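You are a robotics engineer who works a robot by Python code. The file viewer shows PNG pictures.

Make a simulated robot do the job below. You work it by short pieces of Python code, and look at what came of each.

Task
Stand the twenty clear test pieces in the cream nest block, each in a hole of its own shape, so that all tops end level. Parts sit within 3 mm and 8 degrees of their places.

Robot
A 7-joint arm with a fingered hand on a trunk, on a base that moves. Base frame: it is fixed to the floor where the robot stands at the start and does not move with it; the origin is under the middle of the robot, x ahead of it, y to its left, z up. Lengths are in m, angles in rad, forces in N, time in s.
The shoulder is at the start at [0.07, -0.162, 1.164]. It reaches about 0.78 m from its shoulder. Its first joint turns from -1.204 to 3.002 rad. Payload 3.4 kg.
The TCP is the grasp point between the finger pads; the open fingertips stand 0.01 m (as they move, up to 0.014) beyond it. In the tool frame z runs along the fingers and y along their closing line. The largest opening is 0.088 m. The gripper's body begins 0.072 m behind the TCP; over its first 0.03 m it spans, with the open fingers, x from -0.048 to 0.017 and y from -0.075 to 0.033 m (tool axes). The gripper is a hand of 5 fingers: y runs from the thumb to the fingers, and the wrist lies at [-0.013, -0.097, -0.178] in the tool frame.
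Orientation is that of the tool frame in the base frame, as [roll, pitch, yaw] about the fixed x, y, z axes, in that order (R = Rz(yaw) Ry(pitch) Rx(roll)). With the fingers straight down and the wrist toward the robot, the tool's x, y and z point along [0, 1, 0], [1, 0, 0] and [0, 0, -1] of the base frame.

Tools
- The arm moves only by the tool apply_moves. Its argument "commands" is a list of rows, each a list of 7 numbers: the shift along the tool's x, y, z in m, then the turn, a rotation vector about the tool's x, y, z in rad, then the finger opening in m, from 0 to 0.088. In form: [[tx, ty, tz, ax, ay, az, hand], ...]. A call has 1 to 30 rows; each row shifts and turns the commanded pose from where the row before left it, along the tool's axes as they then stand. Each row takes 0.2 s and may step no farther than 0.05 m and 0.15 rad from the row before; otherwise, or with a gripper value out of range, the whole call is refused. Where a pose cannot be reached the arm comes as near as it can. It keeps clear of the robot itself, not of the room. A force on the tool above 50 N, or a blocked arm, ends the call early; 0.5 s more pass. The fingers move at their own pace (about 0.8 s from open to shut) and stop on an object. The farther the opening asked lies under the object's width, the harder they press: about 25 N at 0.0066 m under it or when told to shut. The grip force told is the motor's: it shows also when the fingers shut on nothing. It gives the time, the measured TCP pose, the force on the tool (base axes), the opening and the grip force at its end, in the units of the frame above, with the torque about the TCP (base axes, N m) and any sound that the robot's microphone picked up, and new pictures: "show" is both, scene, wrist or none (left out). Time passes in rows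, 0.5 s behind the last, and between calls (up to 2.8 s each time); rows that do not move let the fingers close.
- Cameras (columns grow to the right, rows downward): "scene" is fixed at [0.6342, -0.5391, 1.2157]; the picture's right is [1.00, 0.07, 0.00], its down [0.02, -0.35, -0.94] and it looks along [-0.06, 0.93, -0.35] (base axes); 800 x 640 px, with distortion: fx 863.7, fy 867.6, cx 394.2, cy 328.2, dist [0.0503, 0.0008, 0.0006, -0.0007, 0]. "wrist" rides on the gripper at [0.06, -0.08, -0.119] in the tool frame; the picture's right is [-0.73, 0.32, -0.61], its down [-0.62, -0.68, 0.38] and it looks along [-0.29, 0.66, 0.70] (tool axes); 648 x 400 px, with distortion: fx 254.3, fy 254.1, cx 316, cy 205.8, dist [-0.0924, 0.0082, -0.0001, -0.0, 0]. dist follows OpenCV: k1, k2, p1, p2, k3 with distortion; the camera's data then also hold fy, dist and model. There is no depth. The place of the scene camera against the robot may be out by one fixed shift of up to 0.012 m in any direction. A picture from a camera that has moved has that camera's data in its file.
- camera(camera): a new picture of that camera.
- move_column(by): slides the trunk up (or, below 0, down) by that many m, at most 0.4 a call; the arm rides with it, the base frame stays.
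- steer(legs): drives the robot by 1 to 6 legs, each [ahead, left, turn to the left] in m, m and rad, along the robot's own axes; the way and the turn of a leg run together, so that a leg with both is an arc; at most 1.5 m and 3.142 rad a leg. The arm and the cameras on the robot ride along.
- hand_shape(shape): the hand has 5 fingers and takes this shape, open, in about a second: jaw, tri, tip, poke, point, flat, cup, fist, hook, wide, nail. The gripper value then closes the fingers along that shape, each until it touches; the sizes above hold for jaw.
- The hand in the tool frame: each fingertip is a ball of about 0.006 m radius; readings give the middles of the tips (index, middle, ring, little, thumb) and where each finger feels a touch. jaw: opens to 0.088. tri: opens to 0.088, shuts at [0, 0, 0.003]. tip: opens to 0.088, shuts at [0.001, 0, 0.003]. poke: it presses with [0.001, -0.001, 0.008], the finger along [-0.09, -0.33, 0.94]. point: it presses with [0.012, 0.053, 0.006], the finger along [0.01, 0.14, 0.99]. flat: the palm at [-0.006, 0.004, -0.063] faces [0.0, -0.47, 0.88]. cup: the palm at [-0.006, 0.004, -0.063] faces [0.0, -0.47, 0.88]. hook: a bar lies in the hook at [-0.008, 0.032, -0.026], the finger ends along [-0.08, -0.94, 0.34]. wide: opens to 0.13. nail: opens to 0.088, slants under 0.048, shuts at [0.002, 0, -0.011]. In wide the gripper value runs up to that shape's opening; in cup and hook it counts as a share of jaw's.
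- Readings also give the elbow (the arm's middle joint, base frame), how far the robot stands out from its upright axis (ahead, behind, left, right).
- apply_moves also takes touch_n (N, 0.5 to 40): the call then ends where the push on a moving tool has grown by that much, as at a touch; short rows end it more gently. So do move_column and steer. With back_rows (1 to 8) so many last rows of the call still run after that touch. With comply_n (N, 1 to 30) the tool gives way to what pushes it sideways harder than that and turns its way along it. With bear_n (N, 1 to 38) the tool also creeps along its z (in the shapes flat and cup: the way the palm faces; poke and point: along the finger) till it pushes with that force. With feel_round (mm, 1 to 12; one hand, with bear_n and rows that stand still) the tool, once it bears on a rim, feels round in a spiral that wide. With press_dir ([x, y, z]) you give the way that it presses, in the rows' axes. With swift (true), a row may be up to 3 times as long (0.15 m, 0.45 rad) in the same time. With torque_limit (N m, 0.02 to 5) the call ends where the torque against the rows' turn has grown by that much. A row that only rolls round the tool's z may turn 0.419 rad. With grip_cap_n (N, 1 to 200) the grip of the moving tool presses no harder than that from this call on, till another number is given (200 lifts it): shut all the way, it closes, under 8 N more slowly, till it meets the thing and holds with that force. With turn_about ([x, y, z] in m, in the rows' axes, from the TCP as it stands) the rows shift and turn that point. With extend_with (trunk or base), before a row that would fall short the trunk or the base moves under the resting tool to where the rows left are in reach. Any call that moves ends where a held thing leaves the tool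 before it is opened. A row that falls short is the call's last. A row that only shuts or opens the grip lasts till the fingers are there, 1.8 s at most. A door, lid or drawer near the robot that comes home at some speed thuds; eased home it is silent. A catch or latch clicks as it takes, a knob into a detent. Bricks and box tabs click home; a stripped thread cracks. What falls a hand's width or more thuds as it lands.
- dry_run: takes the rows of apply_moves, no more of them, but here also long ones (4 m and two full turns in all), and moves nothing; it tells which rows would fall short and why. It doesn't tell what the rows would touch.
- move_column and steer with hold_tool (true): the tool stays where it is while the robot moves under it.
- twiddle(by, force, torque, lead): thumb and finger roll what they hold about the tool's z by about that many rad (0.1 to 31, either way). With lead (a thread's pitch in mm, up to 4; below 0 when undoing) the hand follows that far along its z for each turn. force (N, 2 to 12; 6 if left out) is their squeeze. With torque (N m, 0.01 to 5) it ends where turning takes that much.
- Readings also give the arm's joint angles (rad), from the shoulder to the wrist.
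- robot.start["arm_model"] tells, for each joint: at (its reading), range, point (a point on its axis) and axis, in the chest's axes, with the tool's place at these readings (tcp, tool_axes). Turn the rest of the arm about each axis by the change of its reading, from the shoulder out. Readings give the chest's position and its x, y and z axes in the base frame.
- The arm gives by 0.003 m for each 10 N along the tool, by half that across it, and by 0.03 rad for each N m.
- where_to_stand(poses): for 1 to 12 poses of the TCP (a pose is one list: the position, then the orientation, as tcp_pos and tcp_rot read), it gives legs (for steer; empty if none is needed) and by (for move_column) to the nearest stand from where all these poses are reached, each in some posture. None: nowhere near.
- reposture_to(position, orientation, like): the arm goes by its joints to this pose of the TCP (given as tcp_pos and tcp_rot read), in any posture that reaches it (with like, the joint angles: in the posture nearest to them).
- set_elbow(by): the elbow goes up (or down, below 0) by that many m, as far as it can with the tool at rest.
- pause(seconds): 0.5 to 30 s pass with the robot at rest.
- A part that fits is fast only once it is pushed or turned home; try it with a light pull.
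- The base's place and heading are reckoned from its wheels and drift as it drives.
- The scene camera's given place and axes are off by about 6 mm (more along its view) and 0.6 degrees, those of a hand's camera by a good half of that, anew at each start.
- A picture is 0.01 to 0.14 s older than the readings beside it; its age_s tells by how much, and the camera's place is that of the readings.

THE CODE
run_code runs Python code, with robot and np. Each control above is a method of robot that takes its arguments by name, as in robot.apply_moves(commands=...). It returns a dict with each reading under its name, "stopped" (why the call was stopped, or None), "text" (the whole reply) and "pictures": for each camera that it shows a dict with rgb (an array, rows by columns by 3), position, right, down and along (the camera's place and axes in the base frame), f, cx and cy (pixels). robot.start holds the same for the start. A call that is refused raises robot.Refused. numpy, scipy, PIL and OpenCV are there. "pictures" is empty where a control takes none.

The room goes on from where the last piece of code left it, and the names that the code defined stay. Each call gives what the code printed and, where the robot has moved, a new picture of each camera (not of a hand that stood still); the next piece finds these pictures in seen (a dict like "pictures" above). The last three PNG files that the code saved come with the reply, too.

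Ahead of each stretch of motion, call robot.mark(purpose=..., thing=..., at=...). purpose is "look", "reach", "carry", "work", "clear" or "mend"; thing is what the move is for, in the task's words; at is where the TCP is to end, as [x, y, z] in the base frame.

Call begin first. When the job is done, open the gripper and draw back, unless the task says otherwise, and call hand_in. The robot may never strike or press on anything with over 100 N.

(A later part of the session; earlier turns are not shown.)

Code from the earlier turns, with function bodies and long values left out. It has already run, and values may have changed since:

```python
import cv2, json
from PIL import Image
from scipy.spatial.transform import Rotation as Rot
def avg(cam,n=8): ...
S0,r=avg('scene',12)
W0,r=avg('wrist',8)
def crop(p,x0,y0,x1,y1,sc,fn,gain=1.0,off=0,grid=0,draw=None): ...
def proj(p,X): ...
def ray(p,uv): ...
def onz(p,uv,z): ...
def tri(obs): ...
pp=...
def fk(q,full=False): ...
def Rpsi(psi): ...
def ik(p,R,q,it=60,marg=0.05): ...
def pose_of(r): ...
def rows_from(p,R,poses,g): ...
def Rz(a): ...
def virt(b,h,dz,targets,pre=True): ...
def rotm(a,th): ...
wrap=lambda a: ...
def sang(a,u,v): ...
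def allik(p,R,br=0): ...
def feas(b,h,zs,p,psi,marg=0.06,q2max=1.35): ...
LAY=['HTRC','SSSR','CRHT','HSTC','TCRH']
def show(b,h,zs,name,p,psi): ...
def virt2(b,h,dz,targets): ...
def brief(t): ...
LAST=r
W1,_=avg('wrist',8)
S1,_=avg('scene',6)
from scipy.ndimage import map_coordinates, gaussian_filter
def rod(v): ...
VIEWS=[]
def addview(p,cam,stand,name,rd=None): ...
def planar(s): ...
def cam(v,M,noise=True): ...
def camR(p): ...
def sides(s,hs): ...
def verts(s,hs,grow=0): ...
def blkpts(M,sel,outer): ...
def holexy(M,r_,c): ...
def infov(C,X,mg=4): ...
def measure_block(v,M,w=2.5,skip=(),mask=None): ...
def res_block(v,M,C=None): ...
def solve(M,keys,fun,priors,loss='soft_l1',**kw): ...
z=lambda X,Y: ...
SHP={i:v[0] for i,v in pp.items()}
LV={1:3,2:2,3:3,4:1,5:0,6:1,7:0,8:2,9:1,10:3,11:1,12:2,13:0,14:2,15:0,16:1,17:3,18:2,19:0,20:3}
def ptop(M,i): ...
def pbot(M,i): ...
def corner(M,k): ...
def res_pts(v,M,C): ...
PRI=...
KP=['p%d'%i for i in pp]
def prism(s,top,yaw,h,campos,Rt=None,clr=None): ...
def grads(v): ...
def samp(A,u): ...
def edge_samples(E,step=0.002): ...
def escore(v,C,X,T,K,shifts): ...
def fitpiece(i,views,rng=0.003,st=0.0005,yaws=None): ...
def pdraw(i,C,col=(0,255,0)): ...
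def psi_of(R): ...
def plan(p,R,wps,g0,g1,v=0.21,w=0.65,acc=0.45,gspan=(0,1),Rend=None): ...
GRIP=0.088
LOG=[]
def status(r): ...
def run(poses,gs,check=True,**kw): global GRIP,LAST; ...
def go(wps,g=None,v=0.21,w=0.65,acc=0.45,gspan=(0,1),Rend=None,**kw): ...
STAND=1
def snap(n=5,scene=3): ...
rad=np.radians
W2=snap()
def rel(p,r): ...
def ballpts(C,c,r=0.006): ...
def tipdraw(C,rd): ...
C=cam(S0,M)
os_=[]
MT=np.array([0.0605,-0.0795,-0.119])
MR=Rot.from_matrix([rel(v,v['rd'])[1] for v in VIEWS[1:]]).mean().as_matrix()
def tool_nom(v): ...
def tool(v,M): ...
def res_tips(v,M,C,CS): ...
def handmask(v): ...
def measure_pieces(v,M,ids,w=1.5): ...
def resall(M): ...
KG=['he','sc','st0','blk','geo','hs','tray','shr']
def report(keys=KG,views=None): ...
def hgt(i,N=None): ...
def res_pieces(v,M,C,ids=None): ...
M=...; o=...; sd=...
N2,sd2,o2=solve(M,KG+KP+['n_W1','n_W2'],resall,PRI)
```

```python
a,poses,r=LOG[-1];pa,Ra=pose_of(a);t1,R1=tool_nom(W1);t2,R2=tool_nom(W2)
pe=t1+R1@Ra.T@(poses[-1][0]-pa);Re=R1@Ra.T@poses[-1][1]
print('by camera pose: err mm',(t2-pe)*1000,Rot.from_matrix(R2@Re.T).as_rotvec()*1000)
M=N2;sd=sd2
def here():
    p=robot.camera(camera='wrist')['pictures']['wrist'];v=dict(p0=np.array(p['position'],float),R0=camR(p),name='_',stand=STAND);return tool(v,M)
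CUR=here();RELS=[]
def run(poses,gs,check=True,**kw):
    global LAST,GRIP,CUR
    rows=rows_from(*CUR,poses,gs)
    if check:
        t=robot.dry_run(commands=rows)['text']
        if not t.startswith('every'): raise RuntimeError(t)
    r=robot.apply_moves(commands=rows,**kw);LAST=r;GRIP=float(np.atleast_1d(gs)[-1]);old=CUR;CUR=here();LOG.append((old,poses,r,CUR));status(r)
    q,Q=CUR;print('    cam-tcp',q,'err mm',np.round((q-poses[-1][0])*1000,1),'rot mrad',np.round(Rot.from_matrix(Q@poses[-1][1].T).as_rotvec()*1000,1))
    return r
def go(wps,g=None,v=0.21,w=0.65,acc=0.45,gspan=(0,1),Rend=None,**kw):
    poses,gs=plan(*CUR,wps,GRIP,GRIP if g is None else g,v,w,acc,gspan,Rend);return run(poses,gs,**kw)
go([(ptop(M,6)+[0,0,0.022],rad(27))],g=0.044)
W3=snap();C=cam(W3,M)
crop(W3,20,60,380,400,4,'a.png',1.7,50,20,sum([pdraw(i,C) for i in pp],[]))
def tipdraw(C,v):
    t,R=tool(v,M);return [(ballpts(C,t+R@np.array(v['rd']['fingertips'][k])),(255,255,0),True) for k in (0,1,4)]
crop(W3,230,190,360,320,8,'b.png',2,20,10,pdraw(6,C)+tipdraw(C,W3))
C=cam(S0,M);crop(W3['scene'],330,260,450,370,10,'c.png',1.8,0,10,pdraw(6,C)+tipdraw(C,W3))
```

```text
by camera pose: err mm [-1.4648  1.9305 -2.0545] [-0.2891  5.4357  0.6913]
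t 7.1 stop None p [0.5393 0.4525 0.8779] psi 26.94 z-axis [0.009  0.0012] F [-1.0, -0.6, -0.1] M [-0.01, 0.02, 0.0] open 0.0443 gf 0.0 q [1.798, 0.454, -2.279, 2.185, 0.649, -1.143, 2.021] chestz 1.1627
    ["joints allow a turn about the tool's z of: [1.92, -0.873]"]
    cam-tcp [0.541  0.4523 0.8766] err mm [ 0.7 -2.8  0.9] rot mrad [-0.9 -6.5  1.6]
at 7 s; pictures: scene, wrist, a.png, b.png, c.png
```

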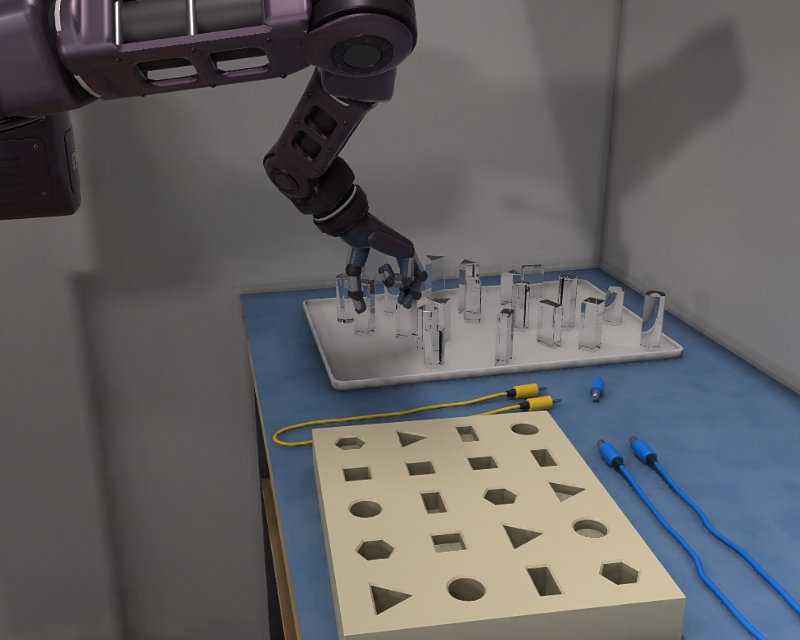

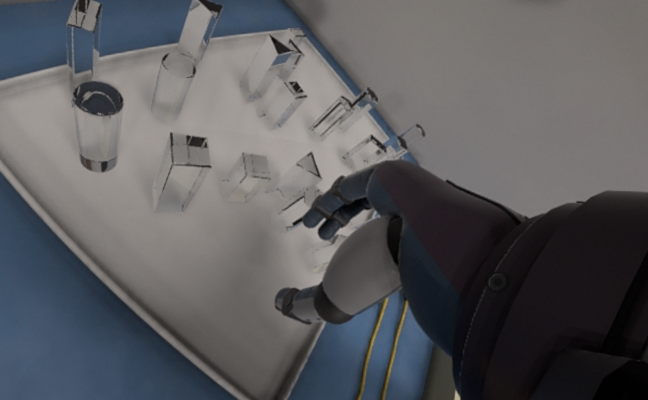

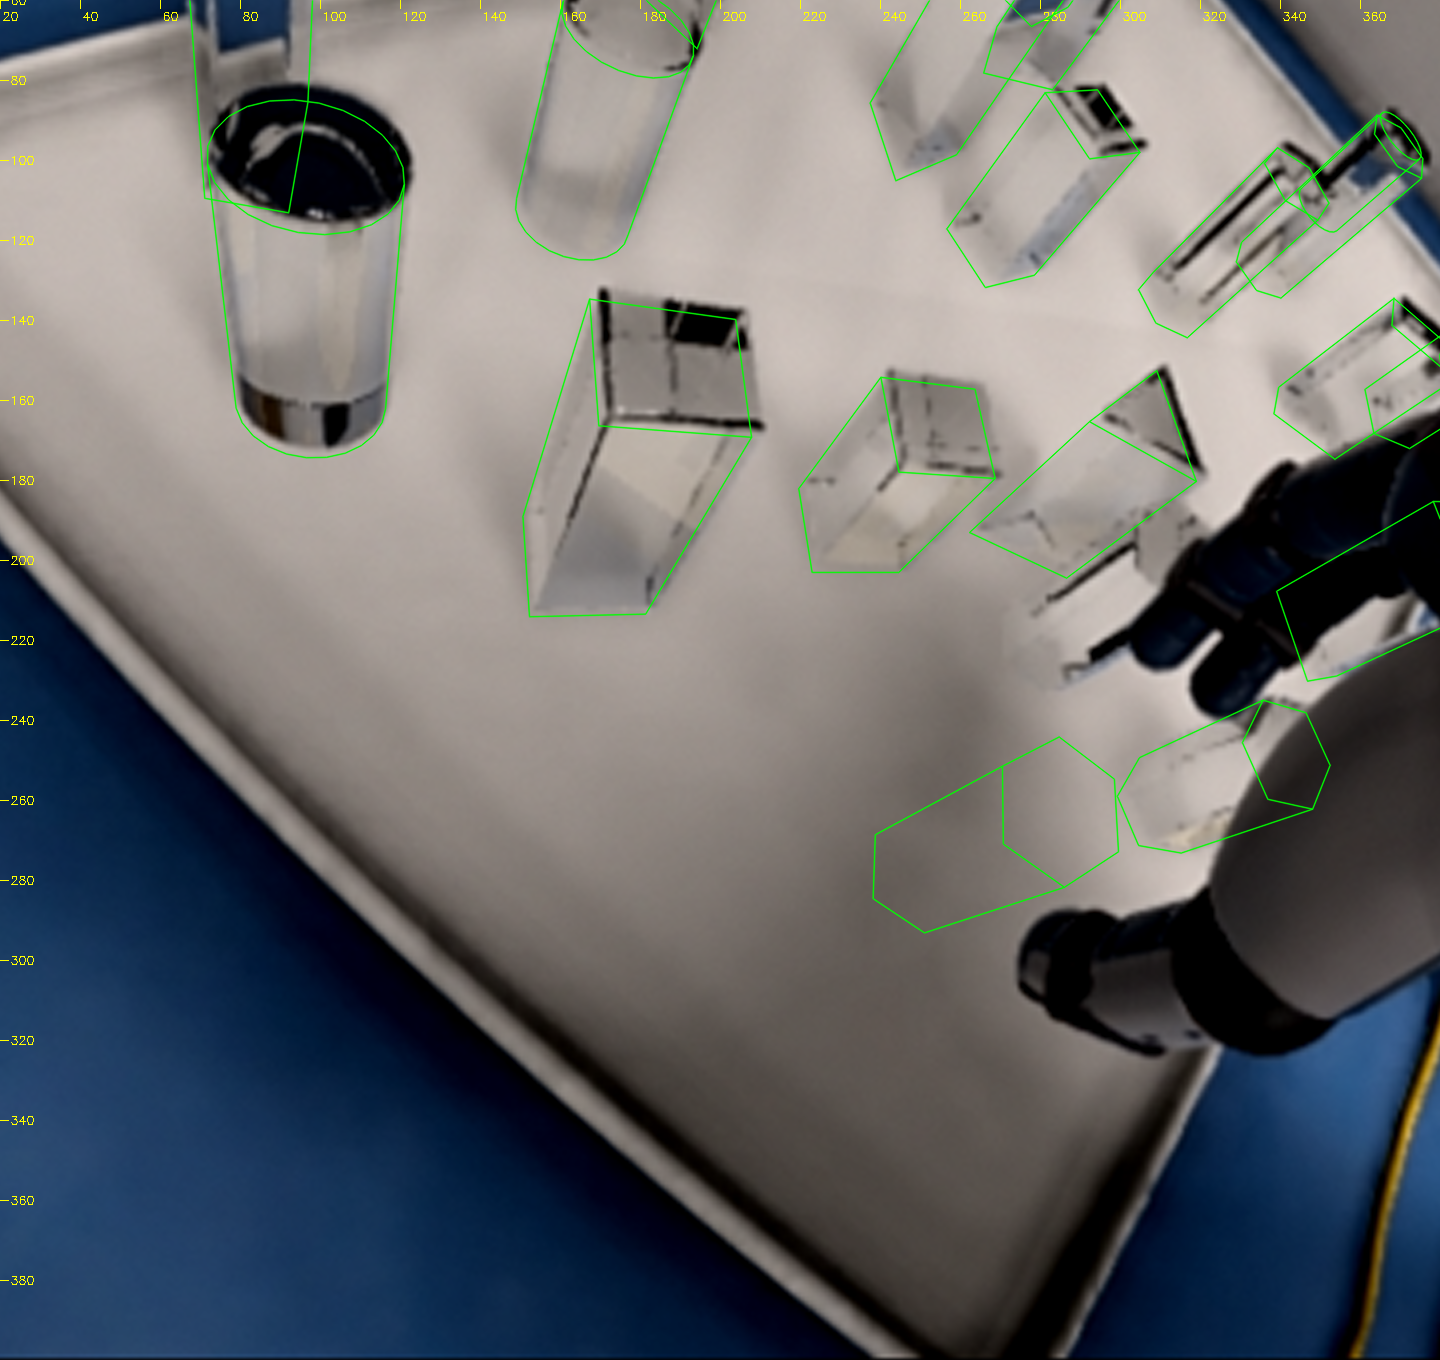

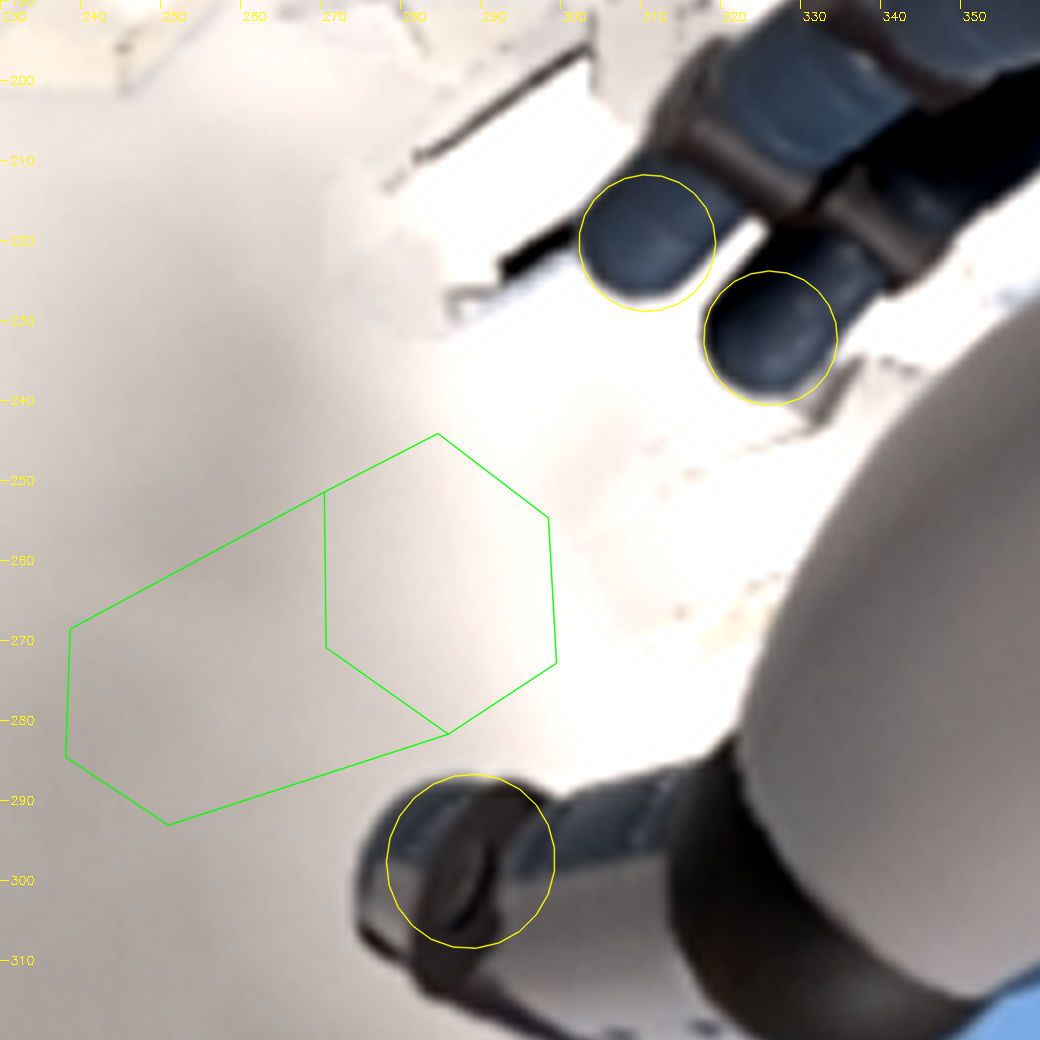

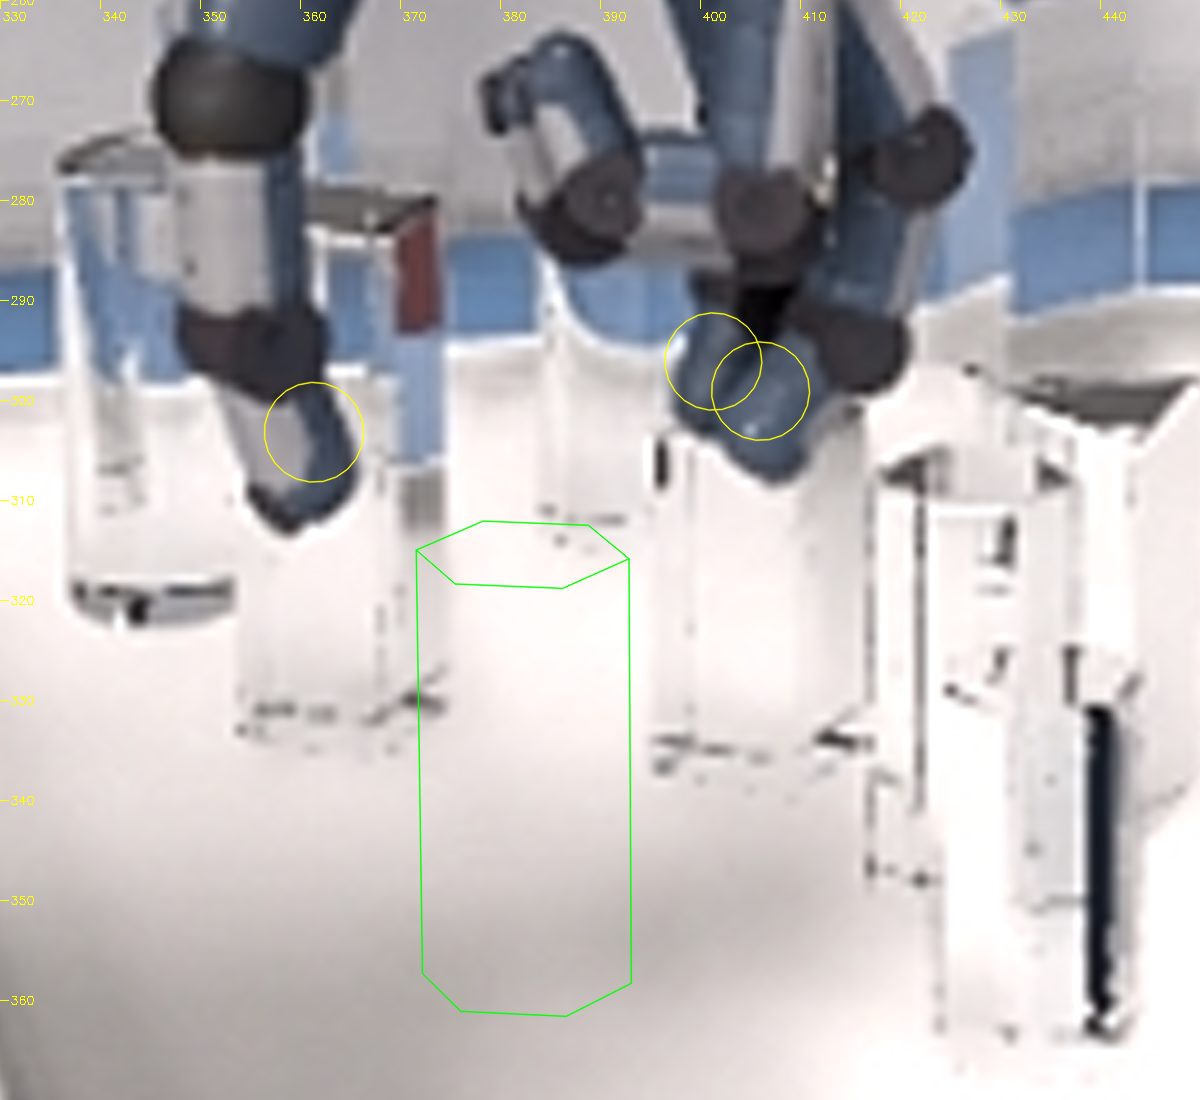

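```python
W3['mask']=handmask(W3)
for v in (W0,W3): M['n_'+v['name']]=np.zeros(6)
def noise_prior(v):
    # mean of the two noisy readings
    t,R=pose_of(v['rd']);tn,Rn=tool_nom(v);dr=Rot.from_matrix(R@Rn.T).as_rotvec()/2
    return (np.r_[(t+R@MT-v['p0'])/2,dr],np.array([.001]*3+[.0025]*3))
for v in VIEWS[1:]: PRI['n_'+v['name']]=noise_prior(v)
# old place of the hexagon is kept as number 106 for the earlier pictures
SHP[106]='H';LV[106]=1;M['p106']=M['p6'].copy();PRI['p106']=PRI['p6']
for v in (S0,W0,W1,W2):
    if 6 in v['pe']: v['pe'][106]=v['pe'].pop(6)
    v['ids']=[i for i in pp if i!=6]+[106]
X,e=tri([(cam(S0,M),(427.3,308)),(cam(W3,M),(313,199))]);print(X,e,ptop(M,6))
M['p6']=np.r_[X[:2],0.];PRI['p6']=(M['p6'].copy(),np.array([1,1,1.]))
W3['ids']=list(pp)
oth=[i for i in pp if i!=6]
for w in (4,2.5,1.5):
    measure_pieces(W3,M,oth,w);M,sd,o=solve(M,['n_W3'],lambda N:res_pieces(W3,N,cam(W3,N))/0.7,PRI)
print(M['n_W3'],PRI['n_W3'][0])
sc_,sh,y=fitpiece(6,[W3,W3['scene']],rng=0.004);M['p6']=np.r_[M['p6'][:2]+sh[:2],y];print(sc_,M['p6'],np.degrees(y))
C=cam(W3,M);crop(W3,50,0,440,300,4,'a.png',1.7,50,20,sum([pdraw(i,C) for i in pp],[]))
C=cam(S0,M);o1=crop(W3['scene'],400,290,460,375,9,None,2.5,80,10,pdraw(6,C));o2=crop(W3['scene'],400,290,460,375,9,None,2.5,80,10);o3=crop(W3,260,165,345,250,9,None,2.5,80,10,pdraw(6,cam(W3,M)))
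Image.fromarray(np.hstack([o1,o2,o3])).save('b.png')
d=np.abs(W3['scene']['rgb']-S1['rgb']).max(-1);crop(np.dstack([d]*3),240,230,800,640,2.5,'c.png',6,0,20)
```

```text
[0.5951 0.4861 0.854 ] [array([ 0.3, -0.4]), array([-0.5,  0.5])] [0.5403 0.4552 0.8536]
[-0.0005  0.0011 -0.0026 -0.0041  0.0005 -0.0002] [-0.001   0.0001  0.0006  0.0011 -0.0013 -0.0013]
2.667456668680009 [0.5961 0.4876 0.8378] 48.00000000000001
at 7 s; pictures: a.png, b.png, c.png
```

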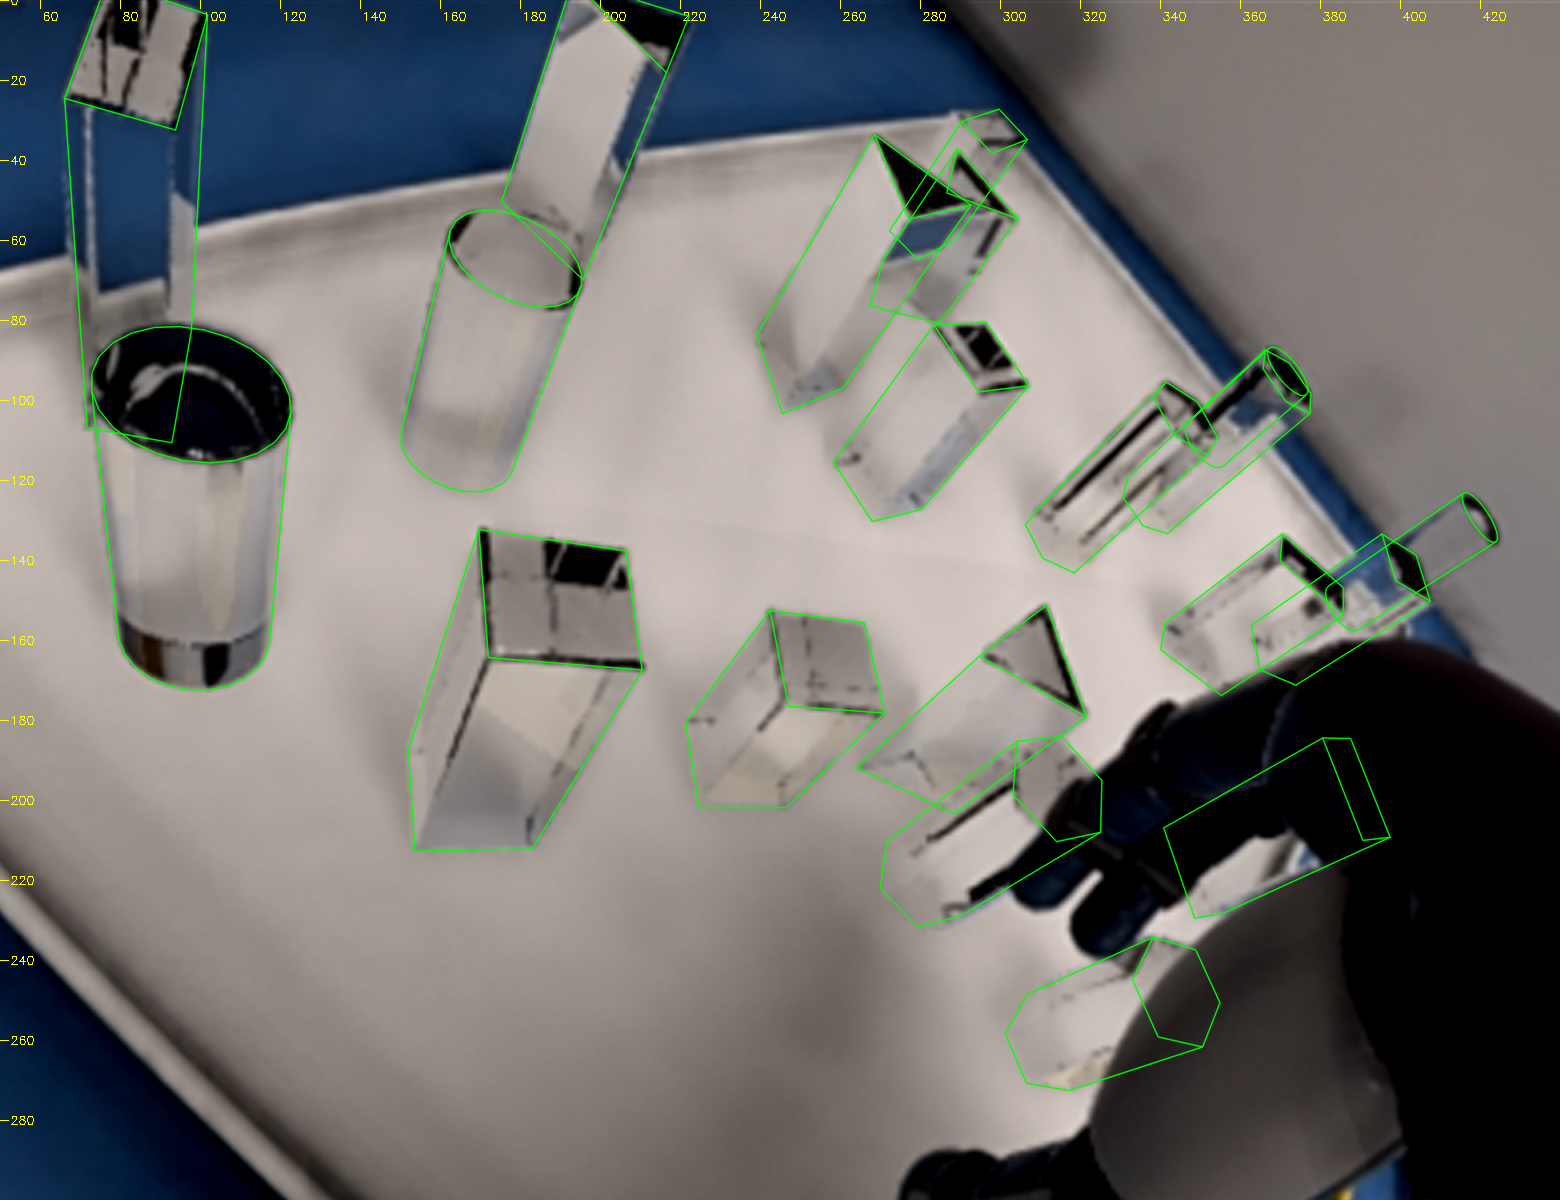

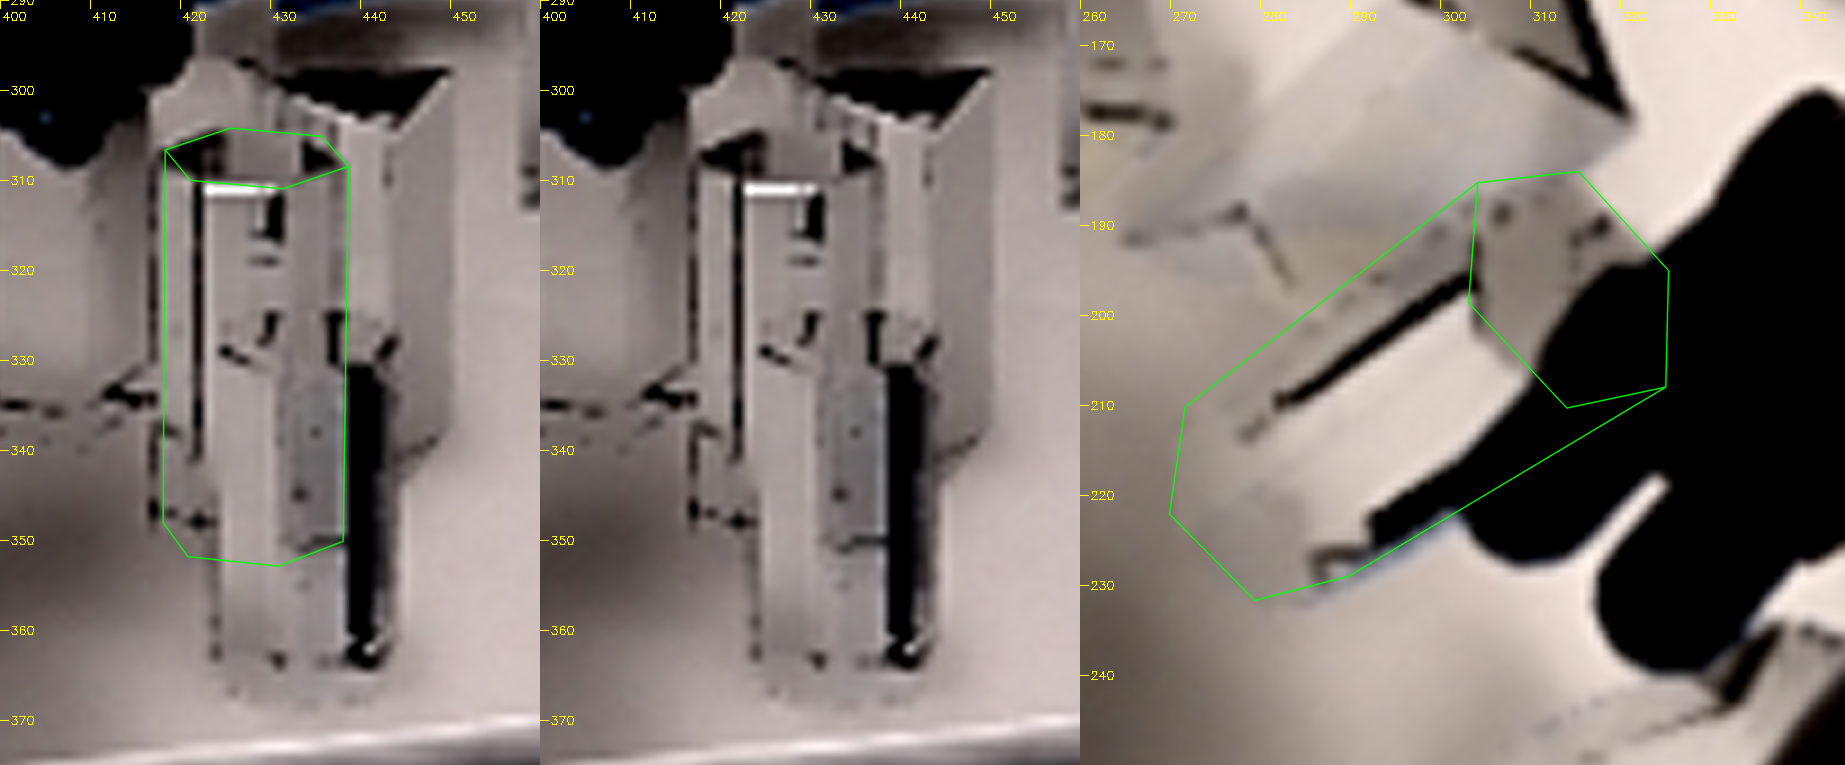

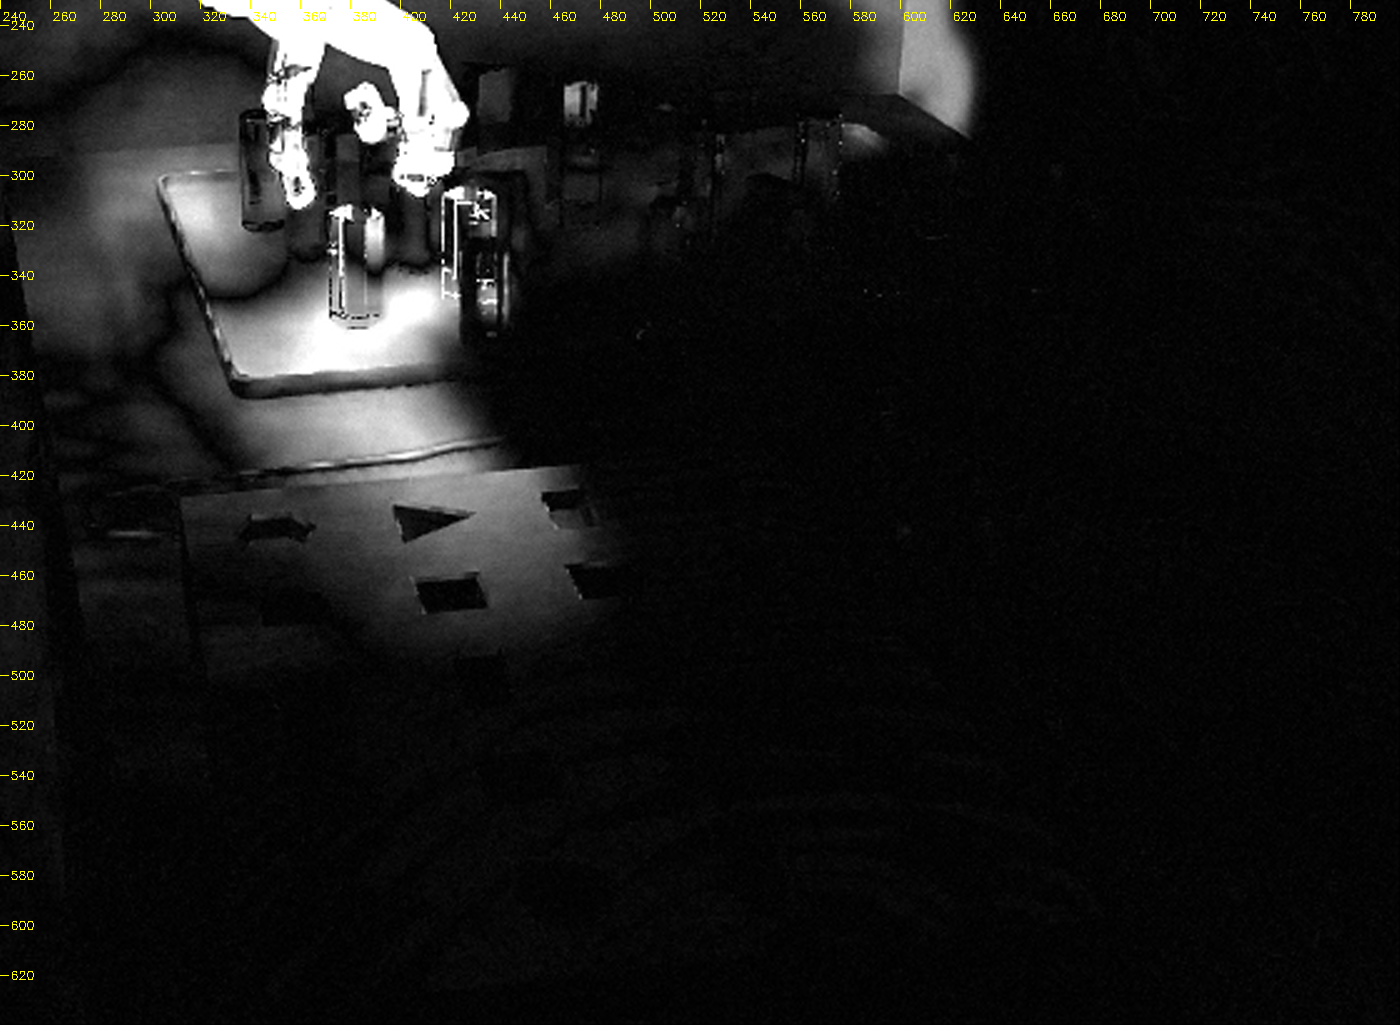

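```python
CS=cam(S0,M);tc=onz(CS,[(333,384),(683,349),(585,278.5),(302,300.5)],0.806);print(tc)
ctr=tc.mean(0);ang=np.arctan2(*(tc[1]-tc[0]+tc[2]-tc[3])[1::-1])
M['rim']=np.array([ctr[0],ctr[1],ang,np.linalg.norm(tc[1]-tc[0])/2,np.linalg.norm(tc[2]-tc[1])/2,0.804,0.003]);print(M['rim'])
PRI['rim']=(M['rim'].copy(),np.array([.1,.1,.1,.1,.1,.005,.001]))
TS=np.array([(k,t) for k in range(4) for t in np.linspace(-1,1,41)*(0.135 if k%2==0 else 0.2)]);TK=TS[:,0].astype(int)
def rimpts(M,sel,cp):
    q=M['rim'];a=q[2]+TK[sel]*np.pi/2;N=np.c_[np.cos(a),np.sin(a),0*a];T=np.c_[-N[:,1],N[:,0],0*a]
    X=np.array([q[0],q[1],q[5]])+N*q[3+TK[sel]%2][:,None]+T*TS[sel,1:2]
    d=X-cp;dn=(d*N).sum(1);w=-d[:,2:3]*N+dn[:,None]*np.array([0,0,1.]);w/=np.linalg.norm(w,axis=1)[:,None]
    return X+q[6]*w,w,T,dn/-d[:,2]
def measure_rim(v,M,w=2.5):
    C=cam(v,M);sel=np.arange(len(TS));X,N,T,ins=rimpts(M,sel,C['position']);u=proj(C,X);tg=proj(C,X+T*1e-3)-u
    nn=np.c_[-tg[:,1],tg[:,0]]/np.linalg.norm(tg,axis=1)[:,None];nn*=-np.sign(((proj(C,X+N*1e-3)-u)*nn).sum(1))[:,None]
    ok=infov(C,X,w+3)&(ins>-0.05)
    if 'mask' in v: ok&=~v['mask'][np.clip(u[:,1].astype(int),0,399),np.clip(u[:,0].astype(int),0,647)]
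    ts=np.arange(-w-1.5,w+1.51,0.25);P=u[:,None,:]+ts[None,:,None]*nn[:,None,:]
    I=map_coordinates(v['rgb'][...,0],[P[...,1],P[...,0]],order=3,mode='nearest');g=np.gradient(gaussian_filter(I,(0,1.5)),axis=1)*4
    k=g[:,6:-6].argmax(1)+6;ar=np.arange(len(k));gm=g[ar,k];den=g[ar,k-1]-2*gm+g[ar,k+1];t=ts[k]+0.25*np.clip(0.5*(g[ar,k-1]-g[ar,k+1])/np.minimum(den,-1e-6),-1,1)
    ob=u+t[:,None]*nn;br=ob-2.5*nn;col=np.stack([map_coordinates(v['rgb'][...,j],[br[:,1],br[:,0]],order=1,mode='nearest') for j in range(3)],1)
    ok&=(gm>10)&(k>6)&(k<len(ts)-7)&(col[:,2]>col[:,0]*1.35)&(col[:,2]>45)
    v['re']=(sel[ok],ob[ok],nn[ok]);return int(ok.sum())
def res_rim(v,M,C):
    sel,ob,nn=v['re'];return ((proj(C,rimpts(M,sel,C['position'])[0])-ob)*nn).sum(1) if len(sel) else np.zeros(0)
def resview(v,M,CS=None):
    C=cam(v,M);out=[np.zeros(0)]
    if 'be' in v and len(v['be'][0]): out.append(res_block(v,M,C)/0.45)
    if 're' in v: out.append(res_rim(v,M,C)/0.45)
    if v.get('pe'): out.append(res_pieces(v,M,C)/0.8)
    if 'tips' in v or 'tipw' in v: out.append(res_tips(v,M,C,CS or cam(S0,M))/0.7)
    return np.concatenate(out)
def resall(M):
    CS=cam(S0,M);return np.concatenate([resview(v,M,CS) for v in VIEWS])
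for w in (6,3):
    print([measure_rim(v,M,w) for v in VIEWS]);M,sd,o=solve(M,['rim'],lambda N:np.concatenate([res_rim(v,N,cam(v,N)) for v in VIEWS])/0.5,PRI)
W3['tipw']={0:(310,219.8),1:(325.5,232),4:(285.8,299.5)};W3['tips']={4:(359.8,307),1:(406.5,303),0:(401.5,299.7)}
M['p6']=np.array([0.595,0.4865,M['p106'][2]]);PRI['p6']=(M['p6'].copy(),np.array([1,1,.1]))
KG=['he','sc','st0','blk','geo','hs','tray','shr','rim'];KP=['p%d'%i for i in list(pp)+[106]]
PRI['geo']=(np.array([0.117,0.145,0.056,0.056,0.0015]),np.array([.01,.01,.00005,.00005,.0005]))
for it in range(2):
    for v in VIEWS: measure_block(v,M,2,mask=v.get('mask'));measure_rim(v,M,2);measure_pieces(v,M,v['ids'])
    M,sd,o=solve(M,KG+KP+['n_'+v['name'] for v in VIEWS[1:]],resall,PRI)
report(KG)
for v in VIEWS: print(v['name'],len(v['re'][0]),np.std(res_rim(v,M,cam(v,M))))
for v in VIEWS[1:]:
    t,R=tool(v,M);tn,Rn=tool_nom(v);tr,Rr=pose_of(v['rd']);print(v['name'],t,'-camread',np.round((t-tn)*1e3,1),np.round(Rot.from_matrix(R@Rn.T).as_rotvec()*1e3,1),'-tcpread',np.round((t-tr)*1e3,1),np.round(Rot.from_matrix(R@Rr.T).as_rotvec()*1e3,1))
t1,R1=tool(W1,M);t2,R2=tool(W2,M);t3,R3=tool(W3,M)
a,poses,r=LOG[0];pa,Ra=pose_of(a);pe=t1+R1@Ra.T@(poses[-1][0]-pa);Re=R1@Ra.T@poses[-1][1];print((t2-pe)*1e3,Rot.from_matrix(R2@Re.T).as_rotvec()*1e3)
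(pa,Ra),poses,r,_=LOG[1];pe=t2+R2@Ra.T@(poses[-1][0]-pa);Re=R2@Ra.T@poses[-1][1];print((t3-pe)*1e3,Rot.from_matrix(R3@Re.T).as_rotvec()*1e3)
for i in pp: print(i,SHP[i],M['p%d'%i][:2],np.degrees(M['p%d'%i][2]).round(1),end=' | ')
```

```text
[[0.4919 0.3539 0.806 ]
 [0.9139 0.486  0.806 ]
 [0.8321 0.7745 0.806 ]
 [0.4062 0.6436 0.806 ]]
[0.661  0.5645 0.3007 0.2211 0.1499 0.804  0.003 ]
[50, 0, 116, 65, 63]
[48, 0, 117, 66, 65]
he [ 0.004  -0.0039 -0.0076  0.0029  0.0044 -0.0062] [0.0003 0.0004 0.0004 0.0022 0.0017 0.0024]
sc [-0.0075 -0.0026  0.0045 -0.0011  0.0041 -0.0038] [0.0024 0.0008 0.0013 0.0004 0.0035 0.0014]
st0 [-0.0014 -0.0101  0.0009] [0.002  0.0015 0.0029]
blk [0.6405 0.0741 0.2317 0.8356] [0.0016 0.0009 0.0036 0.0006]
geo [0.117  0.1456 0.056  0.0559 0.0014] [0.0001 0.0001 0.     0.     0.0001]
hs [0.0127 0.0113 0.0122 0.0092 0.0078 0.0158] [0.     0.0001 0.0001 0.0001 0.0001 0.0001]
tray [0.799  0.048  0.0081] [0.0006 0.0001 0.    ]
shr [0.0022] [0.0022]
rim [0.6618 0.5687 0.2882 0.2219 0.1508 0.804  0.0028] [0.0008 0.0008 0.0036 0.0007 0.0006 0.0008 0.0008]
S0 blk 0.21 pcs 0.60  
W0 blk 0.21 pcs 0.47 [ 1.2 -0.4] [-0.0002 -0.0012  0.0025 -0.0005  0.0003  0.0011]
W1 blk 0.11 pcs 0.60 [-0.5  1.7 -0.9  0.9 -0.6 -4.7  0.6 -0.6  0.  -0.2 -0.5 -0.4] [-0.0005  0.0002  0.0008  0.0001  0.0005 -0.0011]
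W2 blk 0.21 pcs 0.61 [-0.1  1.5  0.5  0.2 -0.1  0.1  0.3  0.3  1.3 -0.3 -0.4  0.2] [-0.0005 -0.0008 -0.0003  0.0035  0.0004 -0.0001]
W3  pcs 0.62 [ 0.   1.  -0.1  0.6  2.2 -1.9  1.4 -0.7 -0.9 -0.9 -0.6 -0.6] [-0.0012  0.0003 -0.0019 -0.0003 -0.001  -0.0013]
S0 47 0.4571295960968321
numpy/_core/_methods.py:222: RuntimeWarning: Degrees of freedom <= 0 for slice
  ret = _var(a, axis=axis, dtype=dtype, out=out, ddof=ddof,
numpy/_core/_methods.py:180: RuntimeWarning: invalid value encountered in divide
  arrmean = um.true_divide(arrmean, div, out=arrmean,
numpy/_core/_methods.py:214: RuntimeWarning: invalid value encountered in scalar divide
  ret = ret.dtype.type(ret / rcount)
W0 0 nan
W1 112 0.09751184253126087
W2 66 0.08534964584388281
W3 65 0.2014386762580905
W0 [0.4554 0.0021 1.1062] -camread [ -1.3 -11.4   2.5] [-0.5  0.3  2.1] -tcpread [-0.9 -9.3  1.1] [-0.2 -0.6 -0.4]
W1 [0.5243 0.5117 1.1059] -camread [-0.6  0.1  0.7] [ 0.1  0.5 -1.1] -tcpread [0.6 1.2 2.3] [ 0.9 -1.  -0.9]
W2 [0.5431 0.4568 0.9626] -camread [-0.6 -0.4 -0.4] [ 3.5  0.4 -0.1] -tcpread [ 0.8 -0.4 -1.6] [1.8 2.4 2.1]
W3 [0.5399 0.4525 0.8748] -camread [-1.1  0.1 -1.8] [-0.3 -1.  -1.3] -tcpread [ 0.6 -0.  -3.1] [-2.5  1.5  1.4]
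[-1.3574  1.4081 -3.1863] [3.1943 5.3844 1.6317]
[ 0.1997 -2.5427 -0.4111] [-4.7777 -7.9296  0.5072]
1 R [0.4854 0.6482] 156.7 | 2 C [0.4765 0.5892] 13.0 | 3 S [0.5076 0.5417] 69.5 | 4 C [0.5402 0.623 ] -6.5 | 5 S [0.5644 0.5307] 68.9 | 6 H [0.5949 0.4866] 1.5 | 7 H [0.6039 0.4355] 20.5 | 8 T [0.5965 0.6907] 22.2 | 9 T [0.611  0.5154] 44.1 | 10 T [0.6456 0.6384] 106.7 | 11 S [0.6533 0.5982] 96.1 | 12 R [0.6895 0.4505] 162.0 | 13 T [0.7106 0.6728] 77.0 | 14 H [0.7165 0.5699] 25.6 | 15 R [0.7433 0.7038] 112.2 | 16 R [0.7509 0.5132] 37.5 | 17 H [0.7786 0.5765] 36.7 | 18 S [0.8018 0.5024] 56.1 | 19 C [0.8466 0.6007] 5.6 | 20 C [0.8787 0.5095] -1.3 |
at 7 s; pictures: none, as the robot has not moved
```

```python
def holepoly(r_,c,d,grow=0):
    V=verts(LAY[r_][c],M['hs'],grow)@Rz(M['blk'][2])[:2,:2].T+holexy(M,r_,c);return np.c_[V,np.full(len(V),M['blk'][3]-d)]
def holesheet(v,fn,half=0.02,px=220,gain=1.6,lines=True,ids=None):
    C=cam(v,M);tiles=[]
    for r_ in range(5):
        row=[]
        for c in range(4):
            # rectify onto the block's top plane
            g=np.linspace(-half,half,px);gx,gy=np.meshgrid(g,-g);Q=Rz(M['blk'][2])[:2,:2];xy=np.c_[gx.ravel(),gy.ravel()]@Q.T+holexy(M,r_,c)
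            X=np.c_[xy,np.full(len(xy),M['blk'][3])];u=proj(C,X).reshape(px,px,2).astype(np.float32)
            o=cv2.remap(v['rgb'].astype(np.float32),u[...,0],u[...,1],cv2.INTER_CUBIC)*infov(C,X,0).reshape(px,px,1);o=np.ascontiguousarray(np.clip(255*(np.clip(o,0,255)/255)**0.7*gain/1.3,0,255).astype(np.uint8))
            if lines:
              for d,col in ((0.010,(255,255,255)),(0.018,(0,255,0)),(0.026,(0,200,255)),(0.034,(255,0,0))):
                P=holepoly(r_,c,d);cp=C['position'];P=cp+(P-cp)*((M['blk'][3]-cp[2])/(P[:,2:3]-cp[2]));L=(P[:,:2]-holexy(M,r_,c))@Q
                q=np.c_[(L[:,0]+half),(half-L[:,1])]/(2*half)*(px-1);cv2.polylines(o,[(q*16).astype(np.int32)],True,col,1,cv2.LINE_AA,4)
            cv2.putText(o,'%s%d%d'%(LAY[r_][c],r_,c),(3,14),0,0.5,(0,0,0),1);row.append(o)
        tiles.append(np.hstack(row))
    o=np.vstack(tiles)
    if fn: Image.fromarray(o).save(fn)
    return o
Image.fromarray(np.hstack([holesheet(W0,None),holesheet(W0,None,lines=False)])).save('a.png')
holesheet(S0,'b.png')
```

```text
at 7 s; pictures: a.png, b.png
```

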